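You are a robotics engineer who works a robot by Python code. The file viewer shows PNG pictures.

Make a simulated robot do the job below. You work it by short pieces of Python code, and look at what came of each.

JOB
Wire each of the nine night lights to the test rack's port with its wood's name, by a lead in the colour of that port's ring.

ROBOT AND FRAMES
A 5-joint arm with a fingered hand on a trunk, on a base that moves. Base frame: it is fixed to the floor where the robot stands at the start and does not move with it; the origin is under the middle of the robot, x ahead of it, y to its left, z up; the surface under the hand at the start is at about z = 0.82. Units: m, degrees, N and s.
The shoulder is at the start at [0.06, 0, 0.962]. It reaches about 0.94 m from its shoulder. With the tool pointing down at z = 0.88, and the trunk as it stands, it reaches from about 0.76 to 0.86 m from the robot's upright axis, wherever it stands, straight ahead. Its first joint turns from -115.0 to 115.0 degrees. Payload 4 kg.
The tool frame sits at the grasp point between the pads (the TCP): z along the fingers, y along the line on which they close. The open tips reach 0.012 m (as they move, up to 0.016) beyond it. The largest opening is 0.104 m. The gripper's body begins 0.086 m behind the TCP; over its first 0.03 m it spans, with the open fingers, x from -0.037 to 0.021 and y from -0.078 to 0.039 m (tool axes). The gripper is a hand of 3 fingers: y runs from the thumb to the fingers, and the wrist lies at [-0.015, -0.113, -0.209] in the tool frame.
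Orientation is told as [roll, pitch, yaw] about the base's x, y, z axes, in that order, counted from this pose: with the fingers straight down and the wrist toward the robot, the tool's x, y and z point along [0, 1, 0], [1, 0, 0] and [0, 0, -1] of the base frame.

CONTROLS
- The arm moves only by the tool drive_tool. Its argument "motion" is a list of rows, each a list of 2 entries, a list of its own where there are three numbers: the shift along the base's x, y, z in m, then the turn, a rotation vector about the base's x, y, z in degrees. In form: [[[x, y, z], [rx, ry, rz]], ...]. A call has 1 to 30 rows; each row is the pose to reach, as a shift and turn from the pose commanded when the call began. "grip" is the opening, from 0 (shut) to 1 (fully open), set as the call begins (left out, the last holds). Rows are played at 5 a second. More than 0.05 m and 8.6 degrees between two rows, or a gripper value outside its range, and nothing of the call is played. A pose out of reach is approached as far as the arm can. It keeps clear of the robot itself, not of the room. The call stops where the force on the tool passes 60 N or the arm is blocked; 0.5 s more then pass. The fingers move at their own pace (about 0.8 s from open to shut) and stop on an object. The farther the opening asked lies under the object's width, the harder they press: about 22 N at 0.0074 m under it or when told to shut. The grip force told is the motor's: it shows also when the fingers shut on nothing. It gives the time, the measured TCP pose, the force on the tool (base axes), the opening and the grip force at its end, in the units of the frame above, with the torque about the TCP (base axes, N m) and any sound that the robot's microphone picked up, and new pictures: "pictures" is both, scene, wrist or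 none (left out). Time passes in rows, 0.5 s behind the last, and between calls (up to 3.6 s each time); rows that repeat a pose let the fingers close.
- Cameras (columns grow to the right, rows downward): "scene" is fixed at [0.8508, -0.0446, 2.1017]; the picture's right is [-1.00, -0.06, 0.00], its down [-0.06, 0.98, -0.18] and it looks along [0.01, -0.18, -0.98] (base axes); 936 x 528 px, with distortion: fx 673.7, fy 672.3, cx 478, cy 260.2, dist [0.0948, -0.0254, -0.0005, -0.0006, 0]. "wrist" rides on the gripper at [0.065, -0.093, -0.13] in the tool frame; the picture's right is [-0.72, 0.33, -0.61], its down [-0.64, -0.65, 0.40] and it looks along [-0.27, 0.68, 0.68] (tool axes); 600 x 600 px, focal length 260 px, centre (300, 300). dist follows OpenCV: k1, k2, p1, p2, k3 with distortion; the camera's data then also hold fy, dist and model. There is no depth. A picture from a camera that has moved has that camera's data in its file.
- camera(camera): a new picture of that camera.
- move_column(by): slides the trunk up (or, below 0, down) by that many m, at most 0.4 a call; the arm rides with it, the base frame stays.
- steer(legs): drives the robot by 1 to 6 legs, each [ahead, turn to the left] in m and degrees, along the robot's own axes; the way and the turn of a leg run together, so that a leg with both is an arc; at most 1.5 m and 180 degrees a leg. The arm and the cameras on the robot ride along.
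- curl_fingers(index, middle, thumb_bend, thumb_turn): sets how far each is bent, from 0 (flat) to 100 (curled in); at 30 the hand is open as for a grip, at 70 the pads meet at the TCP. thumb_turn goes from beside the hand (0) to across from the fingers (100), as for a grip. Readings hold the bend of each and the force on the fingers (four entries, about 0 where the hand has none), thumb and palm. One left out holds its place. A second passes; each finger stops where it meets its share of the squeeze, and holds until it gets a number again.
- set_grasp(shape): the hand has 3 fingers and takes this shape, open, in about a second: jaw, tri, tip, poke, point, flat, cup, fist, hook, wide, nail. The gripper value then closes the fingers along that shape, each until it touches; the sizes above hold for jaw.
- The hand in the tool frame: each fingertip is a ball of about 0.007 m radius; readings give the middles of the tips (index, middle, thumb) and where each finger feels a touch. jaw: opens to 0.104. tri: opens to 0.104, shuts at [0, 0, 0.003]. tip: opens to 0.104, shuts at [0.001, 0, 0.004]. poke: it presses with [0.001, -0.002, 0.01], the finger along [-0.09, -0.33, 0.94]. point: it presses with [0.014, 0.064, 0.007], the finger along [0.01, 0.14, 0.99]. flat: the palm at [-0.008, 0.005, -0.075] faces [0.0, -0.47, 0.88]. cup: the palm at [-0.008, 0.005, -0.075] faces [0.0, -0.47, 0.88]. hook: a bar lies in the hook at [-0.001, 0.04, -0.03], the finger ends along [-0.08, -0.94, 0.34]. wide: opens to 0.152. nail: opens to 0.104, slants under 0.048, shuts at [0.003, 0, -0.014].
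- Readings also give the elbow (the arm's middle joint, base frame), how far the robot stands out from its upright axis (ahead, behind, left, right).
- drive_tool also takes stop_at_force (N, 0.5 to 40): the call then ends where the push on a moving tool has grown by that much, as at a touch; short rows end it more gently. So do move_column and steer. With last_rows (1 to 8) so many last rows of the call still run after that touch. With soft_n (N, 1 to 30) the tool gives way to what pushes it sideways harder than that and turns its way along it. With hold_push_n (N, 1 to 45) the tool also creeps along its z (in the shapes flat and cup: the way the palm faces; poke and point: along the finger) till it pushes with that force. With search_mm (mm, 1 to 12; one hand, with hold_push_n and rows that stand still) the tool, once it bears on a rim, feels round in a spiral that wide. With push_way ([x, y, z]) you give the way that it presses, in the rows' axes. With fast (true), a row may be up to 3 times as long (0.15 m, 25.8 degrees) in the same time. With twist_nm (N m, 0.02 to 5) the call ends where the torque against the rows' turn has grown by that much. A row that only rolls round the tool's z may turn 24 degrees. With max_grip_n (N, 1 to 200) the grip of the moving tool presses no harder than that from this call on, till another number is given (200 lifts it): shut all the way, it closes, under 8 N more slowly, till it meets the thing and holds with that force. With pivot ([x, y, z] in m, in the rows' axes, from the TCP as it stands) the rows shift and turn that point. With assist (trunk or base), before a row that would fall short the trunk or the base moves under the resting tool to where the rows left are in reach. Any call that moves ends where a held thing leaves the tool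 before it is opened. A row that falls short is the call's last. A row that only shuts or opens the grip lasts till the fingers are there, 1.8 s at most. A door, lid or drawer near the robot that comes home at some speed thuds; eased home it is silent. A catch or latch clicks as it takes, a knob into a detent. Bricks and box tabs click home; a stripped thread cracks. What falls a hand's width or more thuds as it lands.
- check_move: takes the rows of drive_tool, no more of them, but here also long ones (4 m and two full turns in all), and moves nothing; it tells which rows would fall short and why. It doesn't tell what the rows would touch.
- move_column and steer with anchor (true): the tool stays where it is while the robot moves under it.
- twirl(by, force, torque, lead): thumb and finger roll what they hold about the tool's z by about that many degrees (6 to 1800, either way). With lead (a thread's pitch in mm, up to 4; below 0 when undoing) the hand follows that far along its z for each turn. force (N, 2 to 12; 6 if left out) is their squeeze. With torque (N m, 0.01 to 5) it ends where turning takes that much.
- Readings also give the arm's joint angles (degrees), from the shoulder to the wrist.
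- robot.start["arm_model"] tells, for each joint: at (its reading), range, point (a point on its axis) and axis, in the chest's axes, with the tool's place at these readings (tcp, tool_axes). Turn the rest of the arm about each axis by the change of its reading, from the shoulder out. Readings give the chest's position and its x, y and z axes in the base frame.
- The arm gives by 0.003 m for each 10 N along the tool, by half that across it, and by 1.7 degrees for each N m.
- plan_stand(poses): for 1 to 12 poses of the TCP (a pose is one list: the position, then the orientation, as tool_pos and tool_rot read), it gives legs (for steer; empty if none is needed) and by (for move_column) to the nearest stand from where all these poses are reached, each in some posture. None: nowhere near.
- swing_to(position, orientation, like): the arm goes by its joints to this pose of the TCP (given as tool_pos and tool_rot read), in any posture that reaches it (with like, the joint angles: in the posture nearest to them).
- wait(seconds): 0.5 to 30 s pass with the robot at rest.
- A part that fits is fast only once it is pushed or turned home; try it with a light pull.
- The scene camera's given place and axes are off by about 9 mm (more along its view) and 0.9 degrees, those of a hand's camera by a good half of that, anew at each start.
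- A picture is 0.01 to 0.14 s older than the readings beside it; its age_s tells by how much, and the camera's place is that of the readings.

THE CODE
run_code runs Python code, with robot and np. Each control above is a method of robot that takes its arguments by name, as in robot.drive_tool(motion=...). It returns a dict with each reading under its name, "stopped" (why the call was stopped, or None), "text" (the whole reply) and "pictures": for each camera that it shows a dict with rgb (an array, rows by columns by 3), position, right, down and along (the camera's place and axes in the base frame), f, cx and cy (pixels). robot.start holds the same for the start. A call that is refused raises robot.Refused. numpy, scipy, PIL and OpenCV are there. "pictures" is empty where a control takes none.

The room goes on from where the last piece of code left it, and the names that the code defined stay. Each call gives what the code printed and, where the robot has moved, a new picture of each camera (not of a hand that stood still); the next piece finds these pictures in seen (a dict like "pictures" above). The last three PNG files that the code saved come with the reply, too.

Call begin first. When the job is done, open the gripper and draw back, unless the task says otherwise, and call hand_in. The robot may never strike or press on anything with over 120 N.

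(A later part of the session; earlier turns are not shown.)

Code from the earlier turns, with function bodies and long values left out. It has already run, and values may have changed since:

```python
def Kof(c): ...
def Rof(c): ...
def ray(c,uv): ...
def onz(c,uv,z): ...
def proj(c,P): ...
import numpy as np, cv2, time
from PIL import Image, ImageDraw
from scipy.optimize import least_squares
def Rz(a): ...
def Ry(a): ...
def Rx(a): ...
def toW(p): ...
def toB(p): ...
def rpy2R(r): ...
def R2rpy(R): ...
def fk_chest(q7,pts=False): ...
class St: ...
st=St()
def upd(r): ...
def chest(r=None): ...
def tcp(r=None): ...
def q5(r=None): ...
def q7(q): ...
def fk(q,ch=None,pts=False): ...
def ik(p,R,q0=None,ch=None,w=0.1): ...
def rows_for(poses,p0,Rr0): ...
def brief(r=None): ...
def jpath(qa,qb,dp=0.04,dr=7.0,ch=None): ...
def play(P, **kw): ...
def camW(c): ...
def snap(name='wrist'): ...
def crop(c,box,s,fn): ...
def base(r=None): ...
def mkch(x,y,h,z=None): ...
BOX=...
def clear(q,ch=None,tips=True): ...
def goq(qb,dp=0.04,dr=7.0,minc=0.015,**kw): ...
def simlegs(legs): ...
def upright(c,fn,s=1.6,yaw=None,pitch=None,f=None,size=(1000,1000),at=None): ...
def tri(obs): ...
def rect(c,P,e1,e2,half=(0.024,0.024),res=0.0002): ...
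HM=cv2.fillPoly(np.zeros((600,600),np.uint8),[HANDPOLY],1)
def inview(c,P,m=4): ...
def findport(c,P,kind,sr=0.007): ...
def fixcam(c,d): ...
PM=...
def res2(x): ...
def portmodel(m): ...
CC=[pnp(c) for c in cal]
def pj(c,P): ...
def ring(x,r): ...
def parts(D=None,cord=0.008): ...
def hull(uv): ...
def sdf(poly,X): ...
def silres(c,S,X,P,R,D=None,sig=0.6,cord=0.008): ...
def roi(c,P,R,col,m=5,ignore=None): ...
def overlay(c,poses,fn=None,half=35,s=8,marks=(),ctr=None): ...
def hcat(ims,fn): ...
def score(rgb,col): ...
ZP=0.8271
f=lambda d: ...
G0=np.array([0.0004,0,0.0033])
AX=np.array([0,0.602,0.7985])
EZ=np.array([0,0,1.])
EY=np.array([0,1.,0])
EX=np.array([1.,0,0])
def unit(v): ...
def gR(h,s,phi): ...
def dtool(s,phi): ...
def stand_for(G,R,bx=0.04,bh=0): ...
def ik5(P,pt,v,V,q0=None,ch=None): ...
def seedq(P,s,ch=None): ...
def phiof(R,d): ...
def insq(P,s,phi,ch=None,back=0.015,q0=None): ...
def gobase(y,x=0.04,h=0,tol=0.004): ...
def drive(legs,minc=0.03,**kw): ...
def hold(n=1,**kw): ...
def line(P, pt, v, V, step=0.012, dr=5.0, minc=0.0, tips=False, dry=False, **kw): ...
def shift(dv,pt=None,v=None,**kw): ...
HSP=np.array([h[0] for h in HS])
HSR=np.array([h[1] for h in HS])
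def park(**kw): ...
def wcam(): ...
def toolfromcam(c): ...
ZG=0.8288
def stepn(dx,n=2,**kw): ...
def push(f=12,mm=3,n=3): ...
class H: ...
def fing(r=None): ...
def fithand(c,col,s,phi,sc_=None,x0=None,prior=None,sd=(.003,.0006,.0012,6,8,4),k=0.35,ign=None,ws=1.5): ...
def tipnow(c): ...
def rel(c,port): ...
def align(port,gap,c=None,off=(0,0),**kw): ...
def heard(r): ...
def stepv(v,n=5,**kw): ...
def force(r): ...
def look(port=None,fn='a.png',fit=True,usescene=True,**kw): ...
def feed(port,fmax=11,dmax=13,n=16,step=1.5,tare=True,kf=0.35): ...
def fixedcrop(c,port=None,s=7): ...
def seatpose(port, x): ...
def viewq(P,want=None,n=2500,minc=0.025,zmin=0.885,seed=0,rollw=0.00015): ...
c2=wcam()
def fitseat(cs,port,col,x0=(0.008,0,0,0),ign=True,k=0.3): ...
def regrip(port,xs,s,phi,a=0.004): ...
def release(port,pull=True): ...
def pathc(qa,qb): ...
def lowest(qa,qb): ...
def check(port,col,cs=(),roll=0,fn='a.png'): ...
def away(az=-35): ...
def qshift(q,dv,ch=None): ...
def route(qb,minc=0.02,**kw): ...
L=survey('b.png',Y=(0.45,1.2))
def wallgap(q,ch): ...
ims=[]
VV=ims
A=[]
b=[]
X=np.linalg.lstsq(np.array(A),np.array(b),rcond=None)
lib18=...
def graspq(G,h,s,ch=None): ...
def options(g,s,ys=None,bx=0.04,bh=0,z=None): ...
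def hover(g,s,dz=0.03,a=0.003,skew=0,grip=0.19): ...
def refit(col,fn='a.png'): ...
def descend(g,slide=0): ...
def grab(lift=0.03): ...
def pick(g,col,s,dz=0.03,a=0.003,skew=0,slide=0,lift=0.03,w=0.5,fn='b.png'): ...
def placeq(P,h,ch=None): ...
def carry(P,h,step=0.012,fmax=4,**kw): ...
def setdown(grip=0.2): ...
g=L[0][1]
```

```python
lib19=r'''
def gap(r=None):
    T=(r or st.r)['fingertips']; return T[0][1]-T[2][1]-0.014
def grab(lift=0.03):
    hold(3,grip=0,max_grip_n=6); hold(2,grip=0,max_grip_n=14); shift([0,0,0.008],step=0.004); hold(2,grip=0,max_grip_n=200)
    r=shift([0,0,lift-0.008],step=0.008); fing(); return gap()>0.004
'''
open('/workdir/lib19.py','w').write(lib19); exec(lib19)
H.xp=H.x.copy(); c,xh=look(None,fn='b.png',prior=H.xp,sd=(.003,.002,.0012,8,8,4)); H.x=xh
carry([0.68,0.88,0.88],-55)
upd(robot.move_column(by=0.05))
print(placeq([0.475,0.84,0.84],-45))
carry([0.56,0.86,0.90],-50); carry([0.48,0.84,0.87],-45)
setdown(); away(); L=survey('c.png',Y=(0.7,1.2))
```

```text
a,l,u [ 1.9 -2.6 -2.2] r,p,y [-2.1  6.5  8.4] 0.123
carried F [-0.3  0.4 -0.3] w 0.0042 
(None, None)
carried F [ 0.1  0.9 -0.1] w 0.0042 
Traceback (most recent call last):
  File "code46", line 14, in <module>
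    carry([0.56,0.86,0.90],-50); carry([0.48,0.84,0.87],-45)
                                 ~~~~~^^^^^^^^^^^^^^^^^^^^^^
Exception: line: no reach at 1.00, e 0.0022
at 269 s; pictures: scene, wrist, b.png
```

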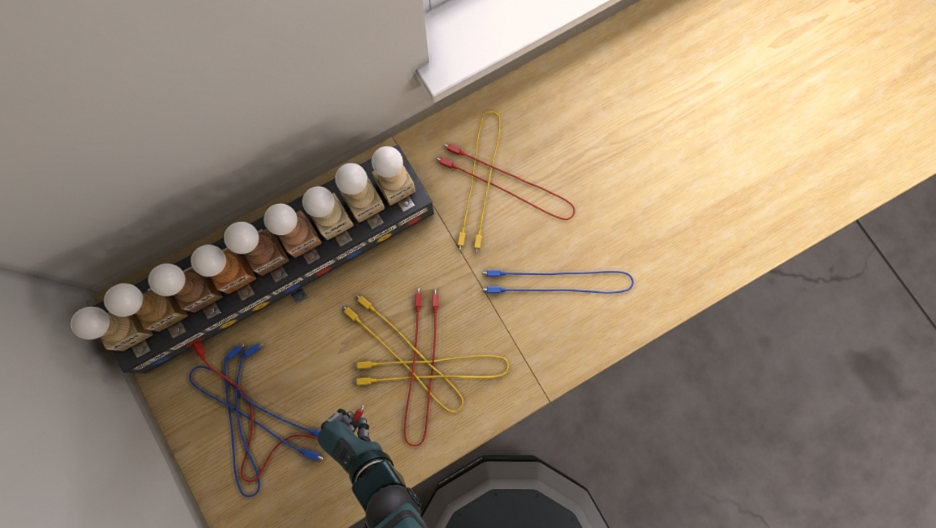

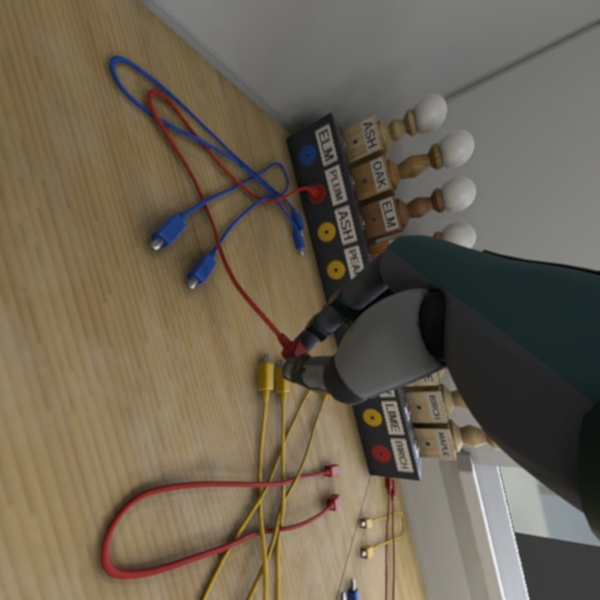

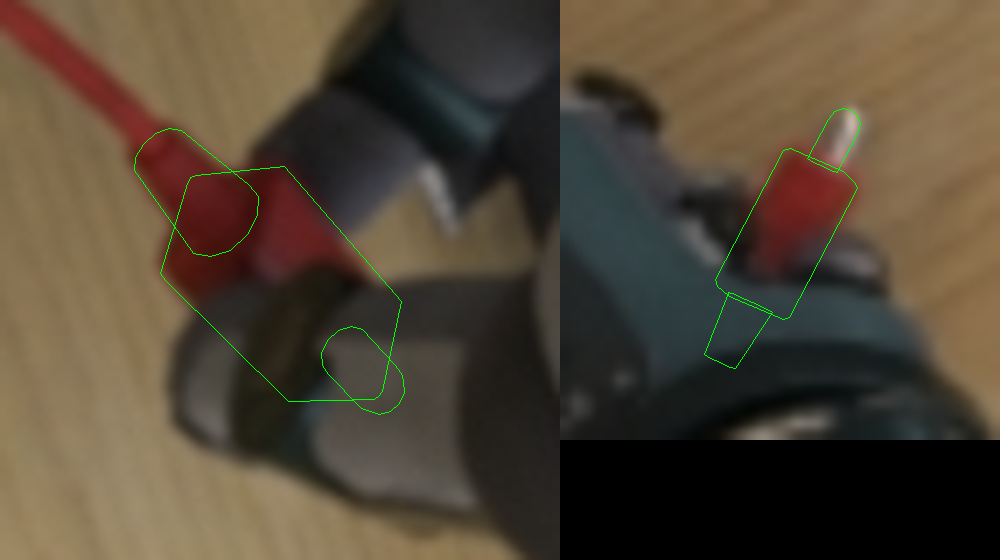

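```python
drive([[-0.08,0]]); print(base(),placeq([0.475,0.835,0.84],-45))
carry([0.475,0.835,0.87],-45)
setdown(); away(); L=survey('c.png',Y=(0.7,1.2))
```

```text
(np.float64(-0.04032345970068253), np.float64(0.8159444335233667), np.float64(-1.4382807220143896)) (array([ -6.0548,  23.6733, 133.947 , -15.6205, -41.2834]), np.float64(5.99101569711732))
carried F [-0.6  0.9 -0.5] w 0.0049 
0 r 0.4745 0.8273 -79 0.84 | 1 r 0.8238 1.0566 -0 0.67 | 2 y 0.6395 0.8152 64 0.9 | 3 y 0.7402 0.7593 21 0.9 | 4 y 0.7345 0.7914 18 0.89 | 5 y 0.6145 0.8306 64 0.88 | 6 b 0.5332 1.0019 -167 0.92 | 7 b 0.7708 0.9776 -87 0.92 | 8 b 0.5718 0.9424 -141 0.91 | 9 b 0.7836 1.0054 -78 0.88 |
at 280 s; pictures: scene, wrist, c.png
```

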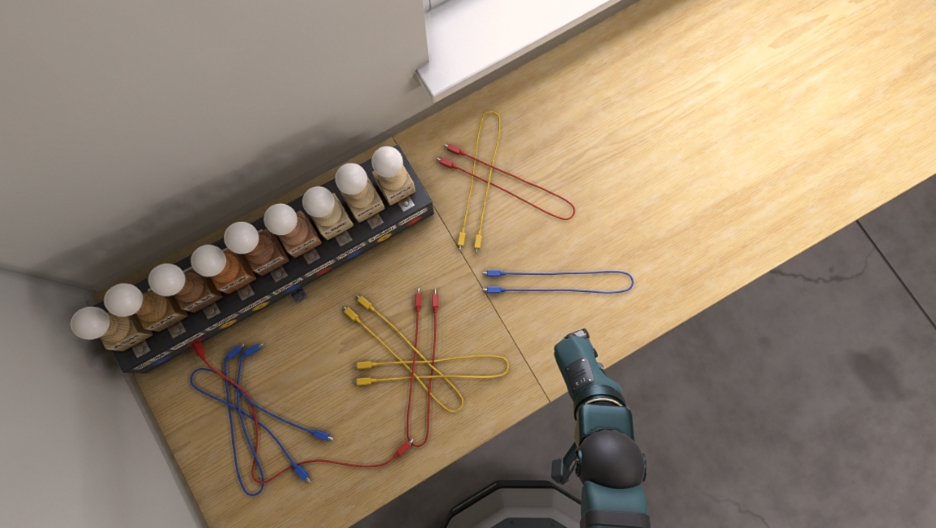

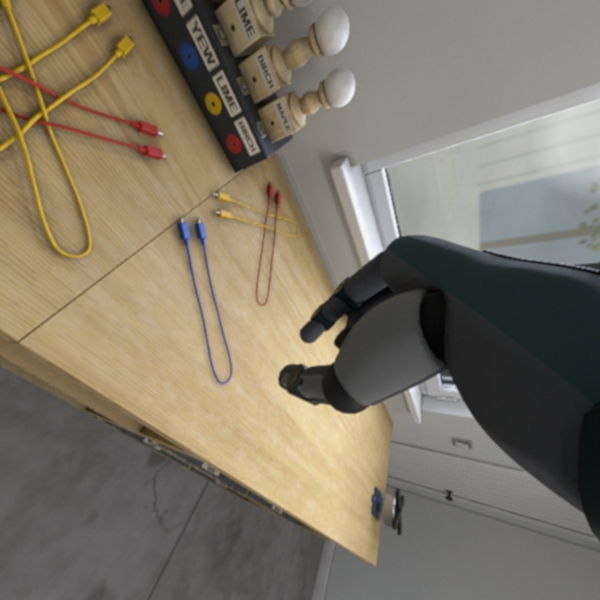

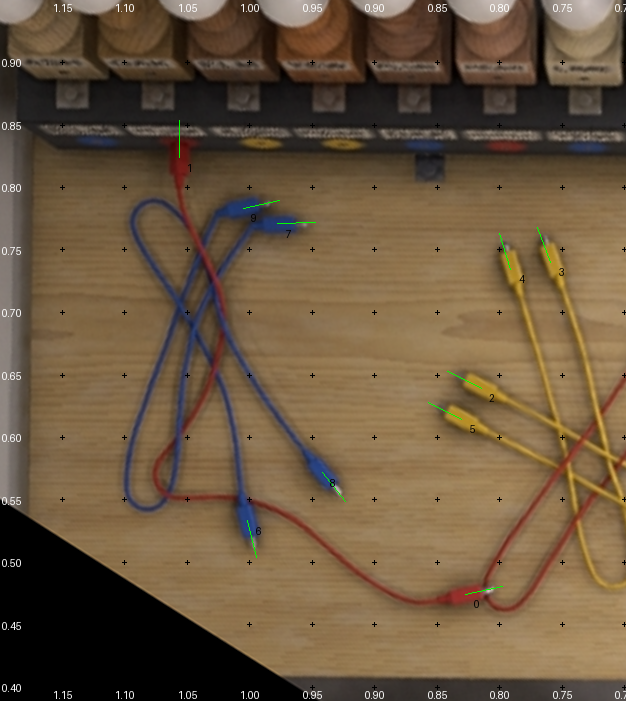

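```python
drive([[0.085,0]]); upd(robot.move_column(by=-0.04)); print(base())
g=L[7][1]; options(g,-1)
hover(g,-1,a=0.002,grip=0.18); g2=refit('b')
```

```text
(np.float64(0.04400651916902258), np.float64(0.8134635740281346), np.float64(-1.317443501599255))
None (array([-13.,  47.,  83.,  13.,  11.]), np.float64(-7.0), (0.01, 'rack', 13))
hover [-14.  44.  83.  16.  12.] phi -7.1
refit [  0.7696   0.987  -64.8584] d [-1.2  9.4 22.2] 0.376 4
at 287 s; pictures: scene, wrist, a.png
```

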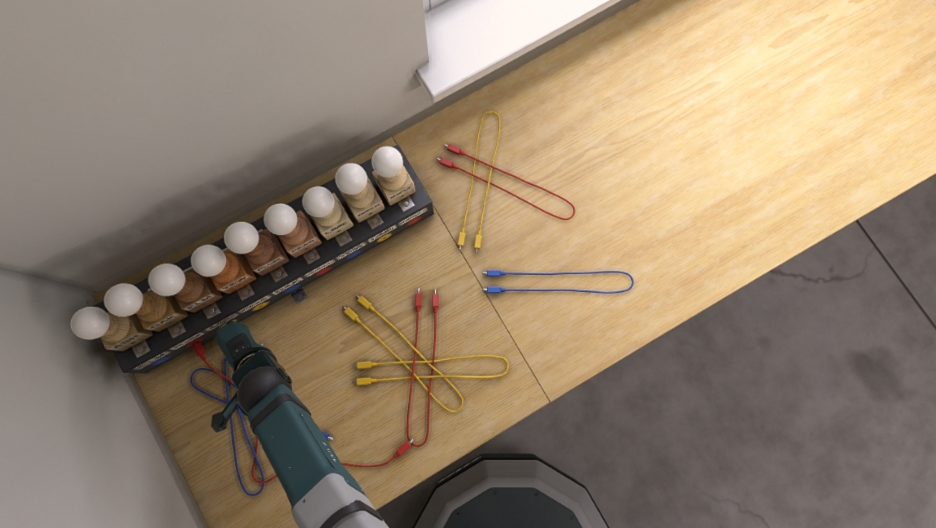

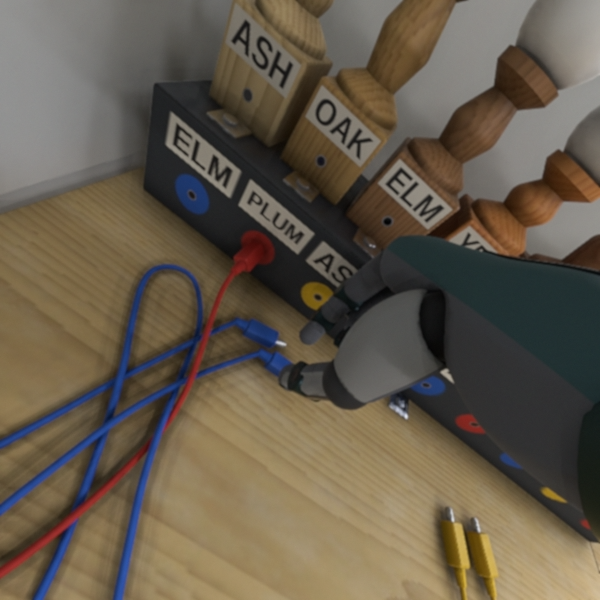

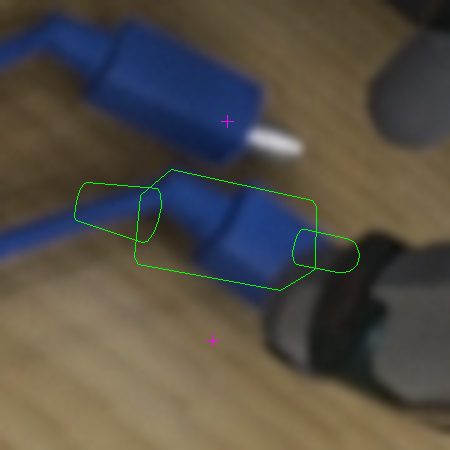

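```python
lib20=r'''
def fitflat(cs,col,g,ign=None,its=3,z=None):
    if isinstance(cs,dict): cs=[cs]
    x=np.array(g,float); z=ZP if z is None else z; sc=np.array([.001,.001,3])
    for it in range(its):
        sg=[1.2,0.9,0.6][min(it+3-its,2)]; m=[5,4,3][min(it+3-its,2)]; x0=x.copy(); D=[]
        for c in cs:
            X,S=roi(c,np.r_[x[:2],z],Rz(x[2]),col,m=m if 'dist' not in c else min(m,3))
            if 'dist' not in c: k=~((HM[X[:,1],X[:,0]]>0)&(S<0.7)); X,S=X[k],S[k]
            D.append((c,X,S))
        f=lambda y: np.concatenate([silres(c,S,X,np.r_[(x0+y*sc)[:2],z],Rz((x0+y*sc)[2]),sig=sg,cord=0.003) for c,X,S in D]+[y*0.1])
        s=least_squares(f,np.zeros(3)+1e-3,loss='soft_l1',f_scale=0.3,max_nfev=20); x=x0+s.x*sc
    return x,float(s.fun.std())
'''
open('/workdir/lib20.py','w').write(lib20); exec(lib20)
g2=refit('b')
```

```text
refit [  0.7716   0.9774 -82.6201] d [ 0.8 -0.3  4.5] 0.211 4
at 287 s; pictures: a.png
```

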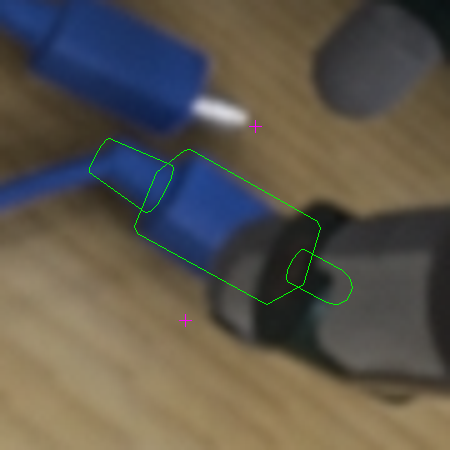

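```python
H.a=0.001; gm=(H.g+g2)/2
descend(gm,slide=0.012)
hold(3,grip=0,max_grip_n=5); fing()
lib21=r'''
def pivot(Gxy,h,z=None,step=0.004,dr=2.5):
    p,R=tcp(); G=p+R@G0; G=np.r_[Gxy,G[2] if z is None else z]
    r=line(G,G0,EY,gR(h,H.s,0)[:,1],step=step,dr=dr,minc=-0.003); p,R=tcp(); H.phi=phiof(R,Rz(h)@EX)
    print('pivot phi %.1f'%H.phi,(p+R@G0).round(4)); fing(); return r
'''
open('/workdir/lib21.py','w').write(lib21); exec(lib21)
pivot([0.765,0.955],-80); pivot([0.765,0.95],-60)
c,xh=look(None,fn='a.png',prior=H.x,sd=(.003,.002,.0012,8,15,8))
```

```text
down k 6 err along,left,up [-0.2  2.4 -1.4] [3.5, 0.0, 0.1, 0.1, 3.7, 0.0]
  w 0.0142 g 4.7 ff 3.0 3.5 tips [0.0011, 0.0108, 0.0029] [0.0001, -0.0121, 0.0014] touch [[0.0011, 0.0067, 0.0042], None, [0.0001, -0.0079, 0.0042]] F [-0.2  0.1  1.3]
pivot phi -0.9 [0.7652 0.9561 0.8289]
  w 0.0141 g 4.6 ff 4.4 4.2 tips [0.0013, 0.0126, 0.0029] [0.0011, -0.0121, 0.0011] touch [[0.0017, 0.0096, 0.0064], None, [0.0011, -0.0083, 0.005]] F [0.  0.7 3.4]
pivot phi 14.3 [0.7662 0.9493 0.8293]
  w 0.0138 g 4.4 ff 5.2 2.8 tips [0.0013, 0.0126, 0.0029] [0.0001, -0.0124, 0.0026] touch [[0.0024, 0.0093, 0.0068], None, [-0.0001, -0.0059, 0.003]] F [0.4 1.3 2.9]
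a,l,u [-0.2 -0.6  0.9] r,p,y [ 0.9 -6.   1.6] 0.115
at 299 s; pictures: scene, wrist, a.png
```

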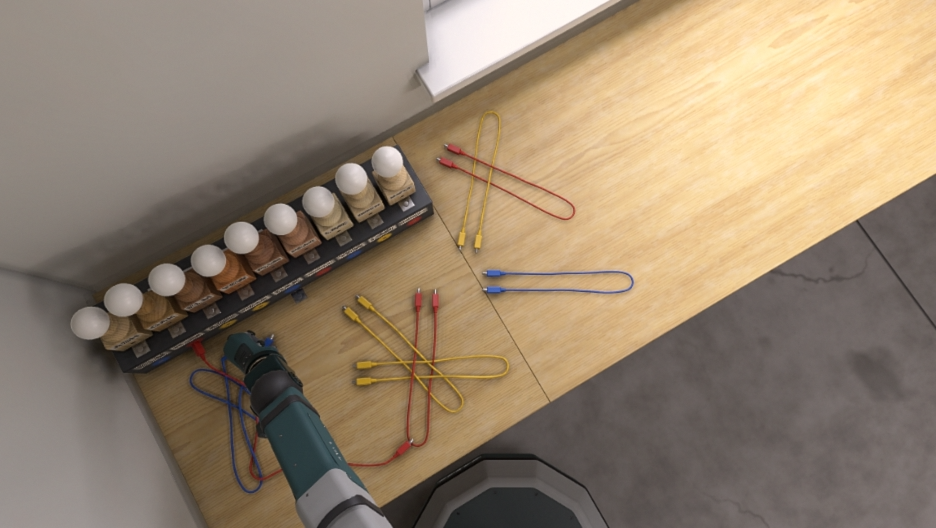

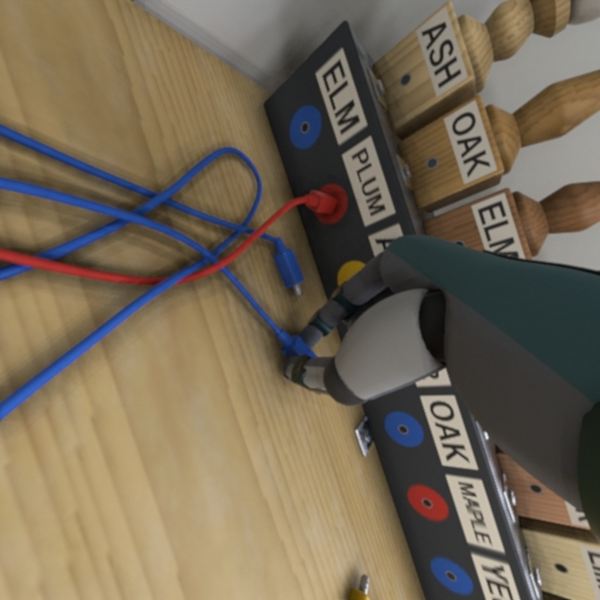

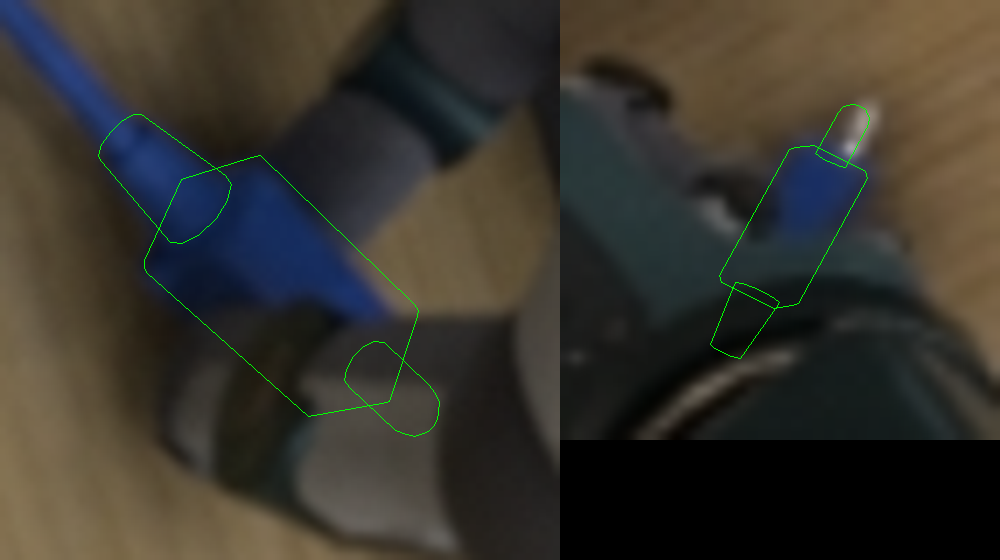

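```python
pivot([0.767,0.945],-37)
c=wcam(); p_,R_=toolfromcam(c); G=p_+R_@G0; sc_=scene()
gf,e=fitflat(c,'b',np.r_[G[:2]+0.002*(Rz(-37)@EX)[:2],-37]); print(G,gf,e)
d=Rz(-37)@EX; H.x=np.array([(np.r_[gf[:2],0]-G)@d,(np.r_[gf[:2],0]-G)@np.cross(EZ,d),ZP-G[2],0,0,gf[2]+37]); print(showx(H.x))
hcat([overlay(c,[(np.r_[gf[:2],ZP],Rz(gf[2]))],half=36,s=7),overlay(sc_,[(np.r_[gf[:2],ZP],Rz(gf[2]))],half=20,s=11)],'a.png')
grab(0.03); H.xp=H.x.copy()
c,xh=look(None,fn='b.png',prior=H.xp,sd=(.002,.001,.0008,8,8,5))
```

```text
pivot phi 38.6 [0.7656 0.9456 0.8289]
  w 0.0138 g 4.6 ff 5.0 3.1 tips [0.0013, 0.0126, 0.0029] [0.0002, -0.0111, 0.0021] touch [[0.0021, 0.0099, 0.006], None, [0.0004, -0.0066, 0.0038]] F [0.1 1.1 3.1]
[0.7659 0.9455 0.8286] [  0.762    0.951  -42.6284] 0.08842875177954226
a,l,u [-6.4  2.  -1.5] r,p,y [ 0.   0.  -5.6]
  w 0.0092 g 15.3 ff 13.2 13.1 tips [0.0013, 0.0114, 0.005] [-0.0005, -0.0097, 0.0032] touch [[0.0009, 0.0073, 0.0031], None, [0.0002, -0.0055, 0.0031]] F [-0.4  0.   0.2]
a,l,u [-0.2 -0.2 -0.6] r,p,y [-3.2 -7.5 -3.8] 0.09
at 306 s; pictures: scene, wrist, a.png, b.png
```

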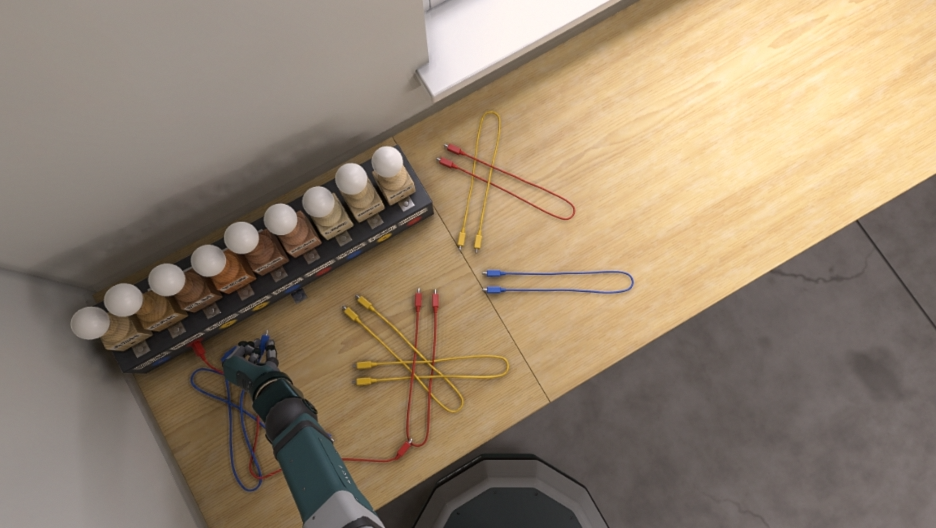

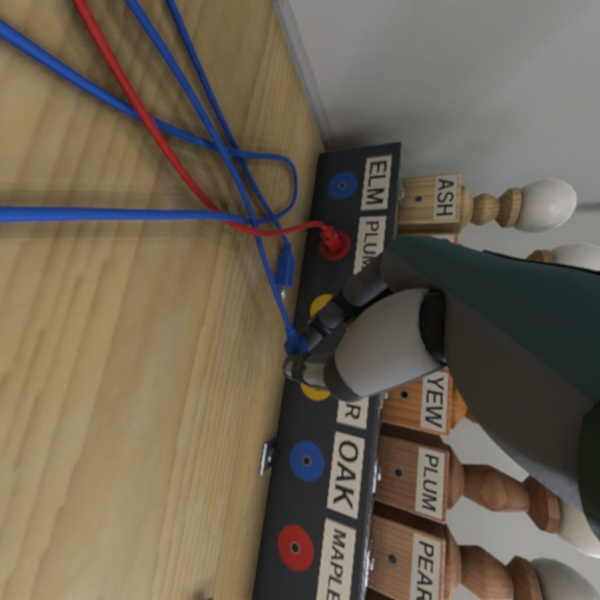

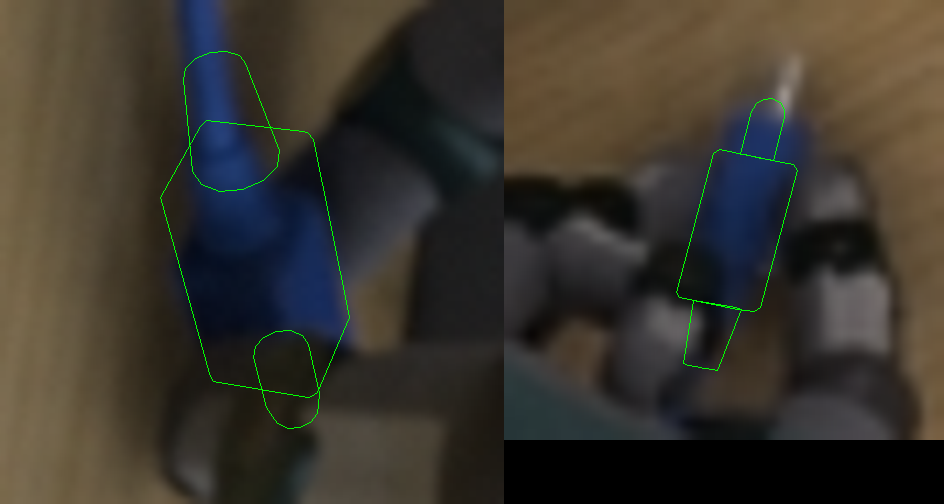

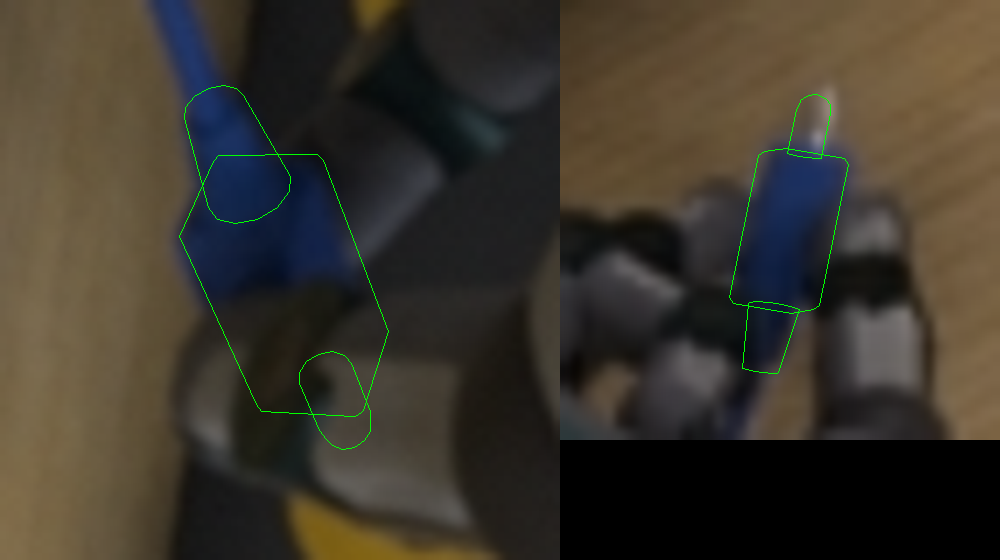

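```python
lib20=lib20.replace("k=~((HM[X[:,1],X[:,0]]>0)&(S<0.7)); X,S=X[k],S[k]","px=c['rgb'][X[:,1],X[:,0]].astype(float); sat=(px.max(1)-px.min(1))/(px.max(1)+5); k=~((HM[X[:,1],X[:,0]]>0)&(S<0.7)&(sat<0.33)); X,S=X[k],S[k]")
lib20+=r'''
def score(rgb,col):
    f=rgb.astype(np.float32); R,G,B=f[...,0],f[...,1],f[...,2]; s=R+G+B+20
    if col=='r': v=(R-G)/s; lo,hi=0.11,0.31
    elif col=='b': v=(B-R)/s; lo,hi=0.0,0.22
    else: v=(G-B)/s; lo,hi=0.145,0.225
    return np.clip((v-lo)/(hi-lo),0,1)
'''
open('/workdir/lib20.py','w').write(lib20); exec(lib20)
H.xp=np.array([0.002,0.0005,-0.0015,0,0,0]); c,xh=look(None,fn='b.png',prior=H.xp,sd=(.002,.001,.0008,8,8,5)); H.x=xh
for y in(0.813,0.7): 
    q,e=insq(PM['P4'],-1,H.phi,mkch(0.044,y,0)); print(q,np.degrees(np.arcsin(-fk(q,mkch(0.044,y,0))[1][2,1])),clear(q,mkch(0.044,y,0)))
```

```text
a,l,u [ 0.2 -0.1 -0.8] r,p,y [-2.  -7.4 -5.1] 0.1
[  -6.7878   48.3004   75.7665   25.7683 -106.9909] 39.61599776802781 (0.0005, 'rack', 33)
[-15.5477  51.2742  69.8993  27.5631 -96.8084] 34.30501691415538 (0.0005, 'rack', 33)
at 306 s; pictures: b.png
```

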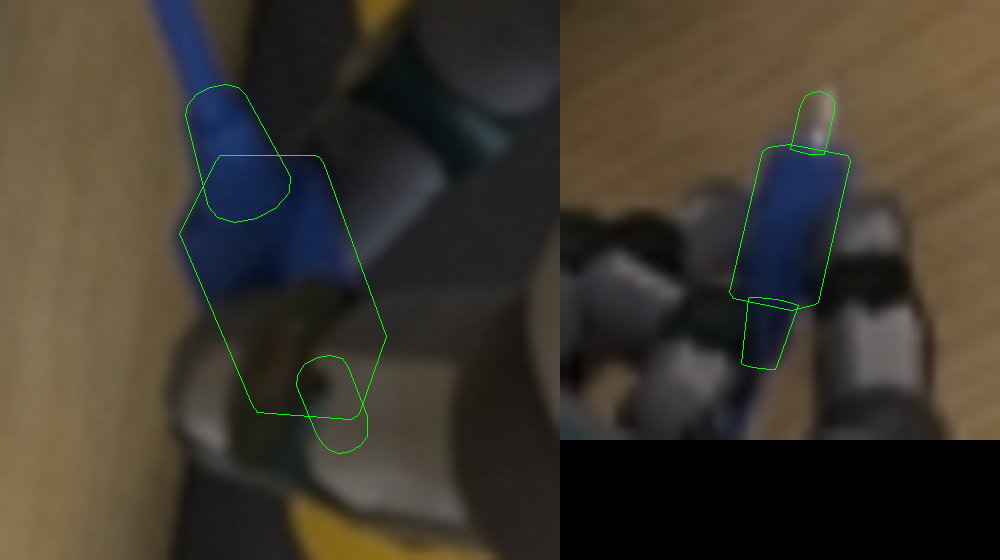

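```python
lib22=r'''
def level(P,**kw):
    # hold the plug at P with the closing line level, where the two cameras measure it best
    p,R=tcp(); dv=tipof(H.x,H.s,H.phi)[1]; d=R@dv; h0=np.degrees(np.arctan2(d[1],d[0])); best=None
    for h in np.arange(h0-70,h0+70,4):
        q,ro=placeq(P,h)
        if q is not None and (best is None or abs(ro)<best[0]): best=(abs(ro),h)
    return carry(P,best[1],**kw)
'''
open('/workdir/lib22.py','w').write(lib22); exec(lib22)
carry([0.775,0.90,0.858],-45,step=0.008); carry([0.785,0.835,0.858],-45,step=0.008)
level([0.775,0.855,0.858])
c,xh=look(None,fn='b.png',prior=H.xp,sd=(.002,.001,.0008,8,10,6)); H.x=xh
```

```text
carried F [ 0.2 -0.5 -0.1] w 0.0092 
carried F [-1.1  0.3  0. ] w 0.0092 
carried F [-0.7  0.5 -0.1] w 0.0105 
a,l,u [-5.2  0.1 -2.9] r,p,y [ 11.2   0.9 -26. ] 0.353
at 312 s; pictures: scene, wrist, b.png
```

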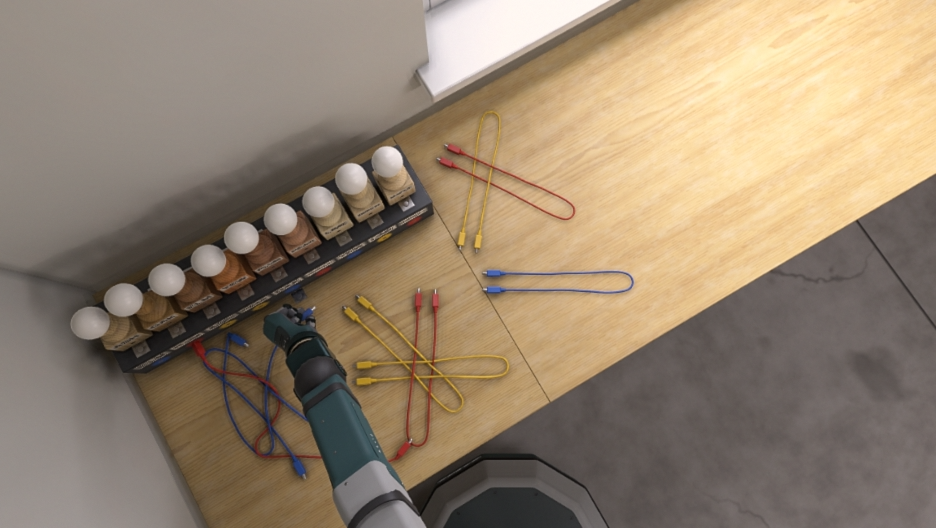

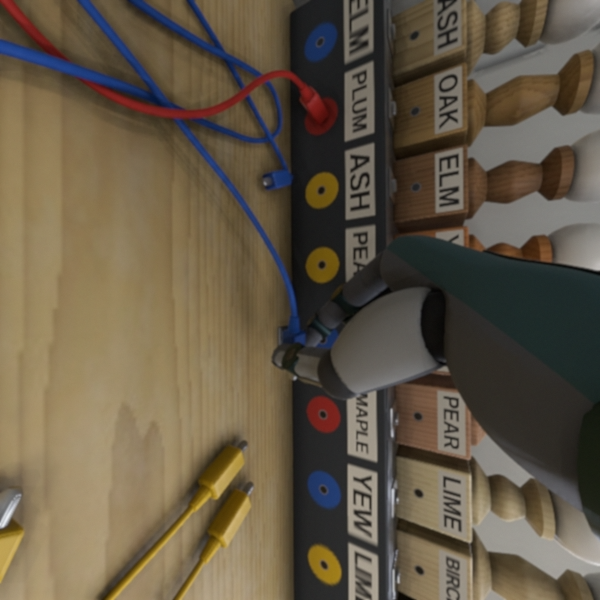

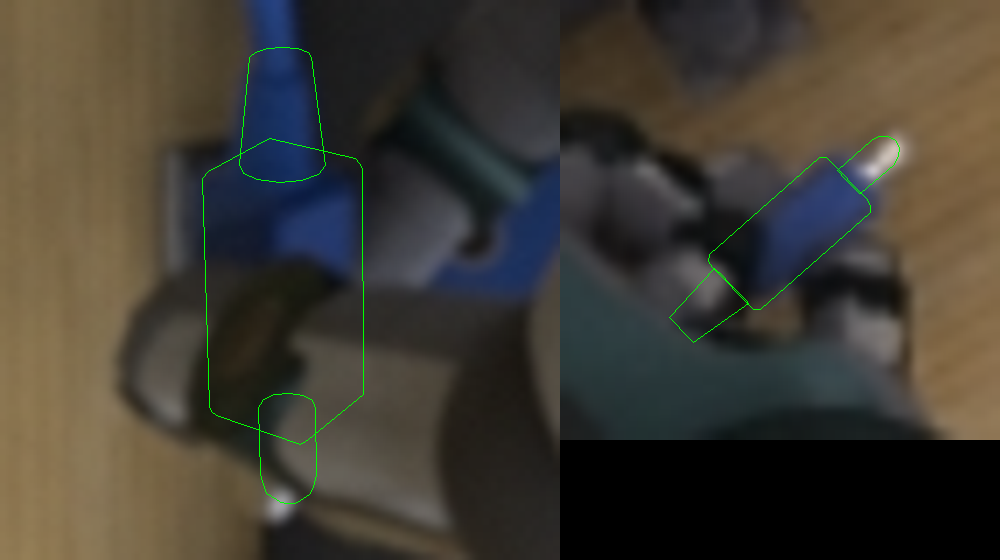

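```python
fing(); print(st.r['bend'],st.r['fingertips'])
H.x=np.array([0.001,0,-0.002,0,-3,-30.])
print(placeq([0.775,0.86,0.84],-35))
carry([0.775,0.865,0.85],-30); fing()
setdown(); away(); L=survey('c.png',Y=(0.7,1.2))
```

```text
w 0.0105 g 22.5 ff 18.2 18.1 tips [0.0007, 0.0091, 0.0027] [0.0103, -0.0102, 0.0017] touch [[0.0033, 0.0058, 0.0031], None, [0.0078, -0.0066, 0.0018]] F [-0.7  0.5 -0.1]
[70.0, 100.0, 67.0, 97.0] [[0.0007, 0.0091, 0.0027], [-0.0075, -0.0016, -0.0591], [0.0103, -0.0102, 0.0017]]
(array([ -8.7274,  58.9504,  52.2881,  61.1569, -91.9557]), np.float64(36.888256090629376))
carried F [ 0.2 -0.1  0.3] w 0.0084 
  w 0.0084 g 22.7 ff 19.6 19.2 tips [0.001, 0.0103, 0.003] [0.0011, -0.0103, 0.003] touch [[0.0016, 0.0059, 0.0034], None, [0.0012, -0.0071, 0.0029]] F [ 0.2 -0.1  0.3]
0 r 0.4733 0.8272 -72 0.86 | 1 r 0.8215 1.0566 0 0.7 | 2 y 0.6395 0.8152 64 0.9 | 3 y 0.7402 0.7593 21 0.89 | 4 y 0.7345 0.7913 18 0.89 | 5 y 0.6145 0.8305 63 0.88 | 6 b 0.5427 1.0018 -176 0.95 | 7 b 0.5715 0.9377 -159 0.94 | 8 b 0.7699 0.8558 -52 0.94 | 9 b 0.8014 0.9898 -151 0.89 |
at 340 s; pictures: scene, wrist, c.png
```

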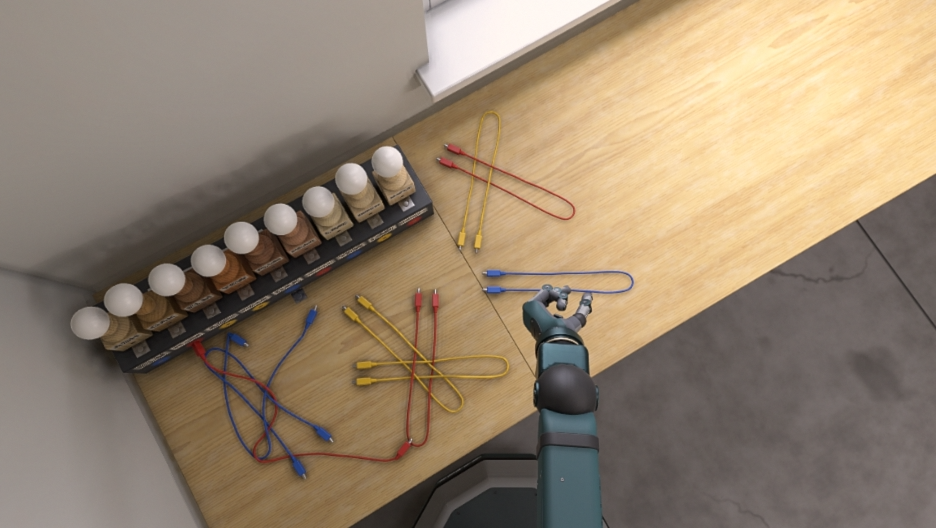

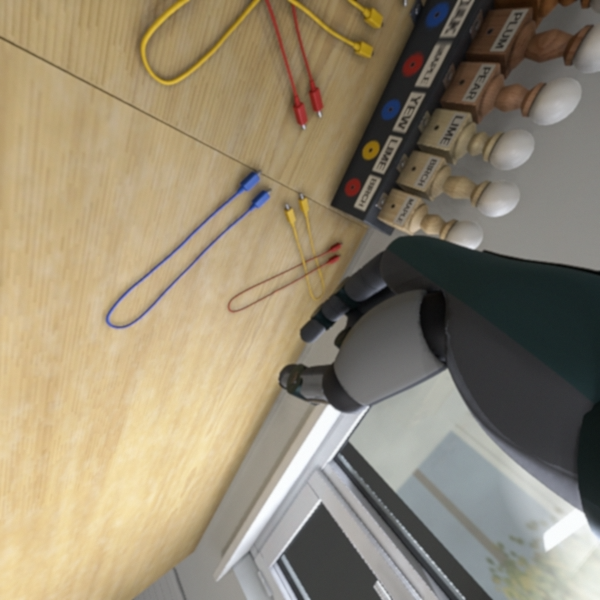

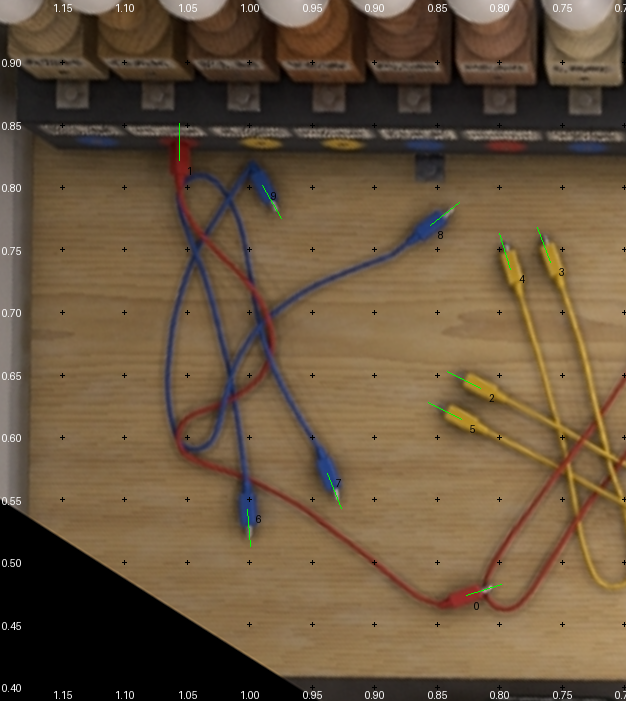

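```python
lib23=r'''
def grab(lift=0.03):
    hold(3,grip=0,max_grip_n=6); hold(2,grip=0,max_grip_n=14); shift([0,0,0.008],step=0.004)
    r=shift([0,0,lift-0.008],step=0.008); fing(); return gap()>0.004
def pick(g,col,s,dz=0.03,a=0.003,skew=0,slide=0,lift=0.025,w=0.5,fn='b.png',to=None):
    hover(g,s,dz,a,skew); g2=refit(col); dd=g2-H.g
    if np.linalg.norm(dd[:2])>0.004 or abs(dd[2])>9: print('refit differs: look first'); return False
    if descend(H.g+w*dd,slide)>0.0018: print('stopped high: look first'); return False
    if to is not None:
        hold(3,grip=0,max_grip_n=5)
        for xy,h in to: pivot(xy,h)
    ok=grab(lift); H.xp=H.x.copy()
    if ok: c,xh=look(None,fn=fn,prior=H.xp,sd=(.002,.001,.0008,8,8,5)); H.x=xh
    return ok
def approach(port,gap=0.012,fit=False):
    tp,dv=tipof(H.x,H.s,H.phi); r=line(PM[port]-gap*NRM,tp,dv,NRM,step=0.008); p,R=tcp()
    print('at port q',q5(),'roll %.0f'%np.degrees(np.arcsin(-R[2,1]))); fing()
def feed(port,fmax=14,dmax=15,n=24,step=1.5,tare=True,kf=0.35,quiet=False):
    if tare: H.F0=force(hold(9))
    F=np.zeros(3); c=wcam(); e=rel(c,port)[0]; touched=not tare; snapped=False; log=[]; hard=False
    for k in range(n):
        if np.linalg.norm(F)>1.0: touched=True
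        lat=np.clip(F[1:]*kf,-0.8,0.8) if touched else np.clip(-0.6*e[1:],-0.7,0.7)
        dx=step if np.hypot(*F[1:])<1.5 else step*0.3
        kw={}
        if not hard and F[0]<-2.5: hard=True; kw=dict(grip=0,max_grip_n=200)
        r=stepv([dx,*lat],6,**kw); F=force(r)-H.F0; c=wcam(); e=rel(c,port)[0]
        log.append('%.1f(%.1f,%.1f) F%.1f(%.1f,%.1f)'%(*e,*F)+(' '+str(heard(r)) if heard(r) else '')+(' '+r['stopped'] if r['stopped'] else ''))
        if 'snap' in str(r.get('heard')): snapped=True
        if F[0]<-fmax or e[0]>dmax or (snapped and F[0]<-11) or gap()<0.002 or (F[0]<-5.5 and e[0]<2.0): break
    print(' | '.join(log)); fing(); return snapped
def insert(port,fn='c.png',**kw):
    align(port,0.005,step=0.005); align(port,0.003,step=0.005)
    ok=feed(port,**kw); fixedcrop(wcam(),port,s=6).save(fn); print('SNAP' if ok else 'no snap'); return ok
'''
open('/workdir/lib23.py','w').write(lib23); exec(lib23)
pick(L[8][1],'b',-1)
```

```text
hover [ -6.  39.  95.   1. -42.] phi 28.6
refit [  0.77     0.8555 -51.7628] d [ 0.1 -0.3  0.7] 0.098 11
down k 3 err along,left,up [-0.3  1.1  0.9] [0.0, 0.1, 0.0, 0.0, 2.2, 0.1]
  w 0.0076 g 6.5 ff 6.3 6.2 tips [0.001, 0.0119, 0.0039] [-0.0007, -0.0104, 0.0038] touch [[0.0, 0.0074, 0.0036], None, [-0.0015, -0.0043, 0.0036]] F [0.3 0.4 0.5]
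a,l,u [ 3.   1.2 -1.4] r,p,y [-5.1 -2.3  1.6] 0.105
at 352 s; pictures: scene, wrist, a.png, b.png
```

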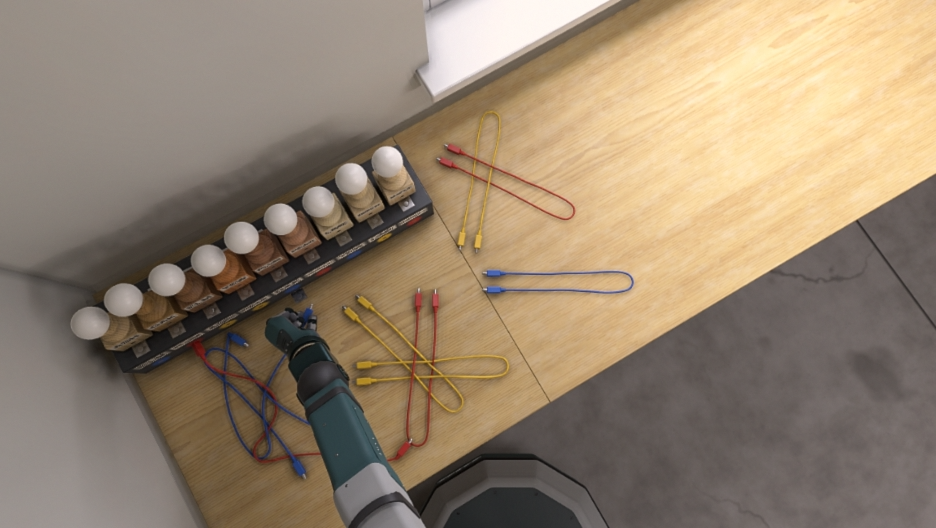

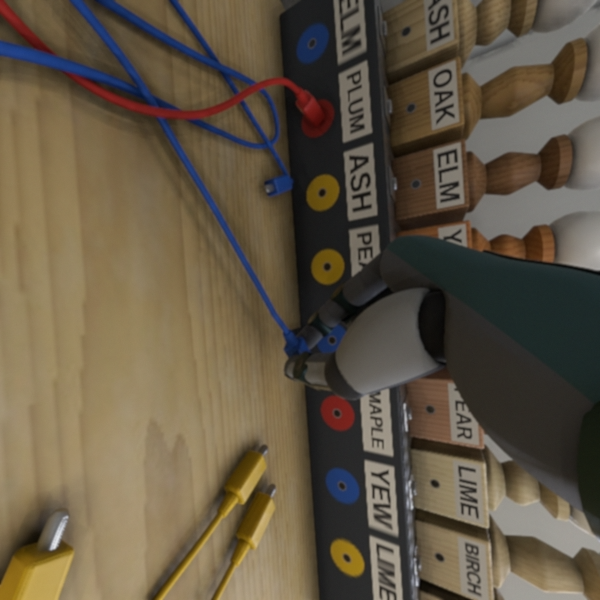

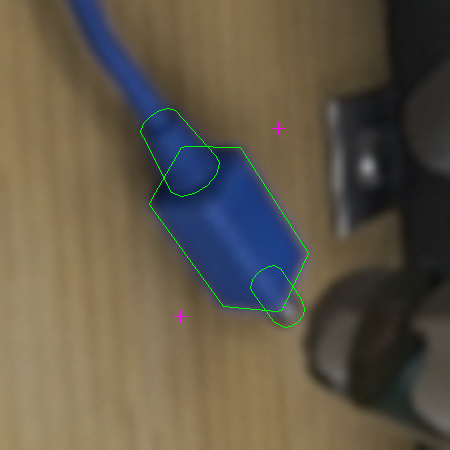

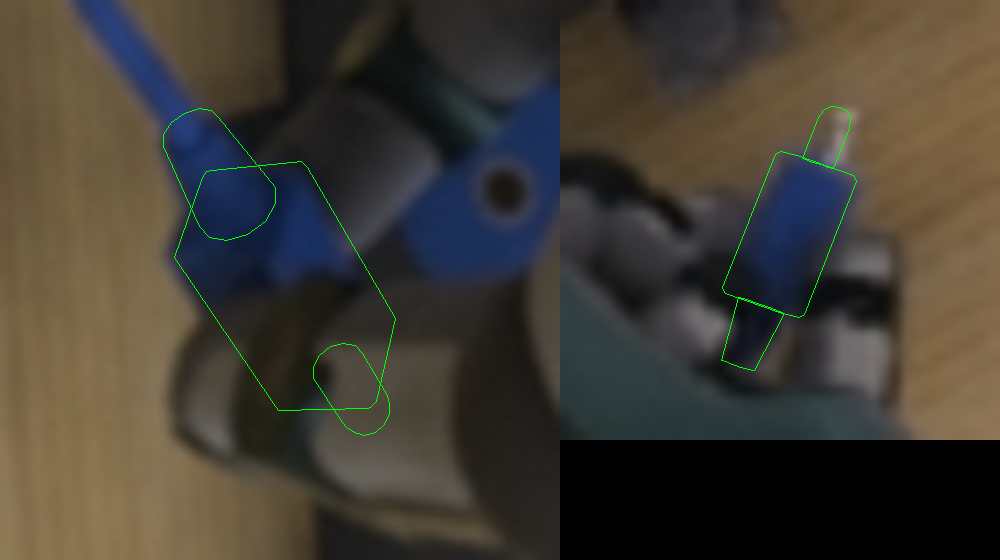

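```python
H.x=np.array([0.003,0.0008,-0.002,-4,-1.5,0.5])
approach('P4'); c,xh=look('P4',fn='b.png',prior=H.x,sd=(.001,.0007,.0005,4,3,3),usescene=False)
H.x=xh
ok=insert('P4')
```

```text
at port q [ -8.4  49.1  71.   38.  -98.7] roll 37
  w 0.0076 g 6.3 ff 6.2 6.1 tips [0.001, 0.0119, 0.0039] [-0.0007, -0.0104, 0.0038] touch [[0.0003, 0.007, 0.0043], None, [-0.001, -0.005, 0.0028]] F [-1.1  1.2 -0.9]
a,l,u [ 1.2 -0.3 -1.9] r,p,y [-3.3  4.6  2.4] 0.137
tip [-14.2  -1.7  -2.8] yaw,pitch [-2.  -6.4] ['P0', 'L4', 'P5', 'L5', 'P6']
-1.5(-0.5,0.2) F-0.1(0.5,-0.2) | -0.4(0.1,0.3) F-1.4(0.8,-0.1) | 1.0(0.9,0.4) F-1.8(0.5,0.0) | 2.4(1.1,0.2) F-3.1(0.8,-0.1) | 3.6(0.8,0.5) F-4.6(0.3,0.6) | 4.2(0.9,0.6) F-5.6(0.4,0.8) | 5.1(1.3,1.0) F-7.6(0.2,0.8) | 5.7(1.7,1.5) F-9.0(0.1,0.8) | 6.1(1.8,1.1) F-10.8(0.8,0.3) | 6.6(2.0,1.3) F-13.4(1.6,-0.1) | 7.0(2.3,1.6) F-15.3(0.5,0.3)
  w 0.0075 g 22.3 ff 22.3 23.7 tips [0.0011, 0.011, 0.0036] [0.0016, -0.0086, 0.0036] touch [[0.0007, 0.0082, 0.0038], None, [0.0011, -0.0039, 0.0033]] F [-15.4   0.7   0.3]
no snap
at 374 s; pictures: scene, wrist, b.png, c.png
```

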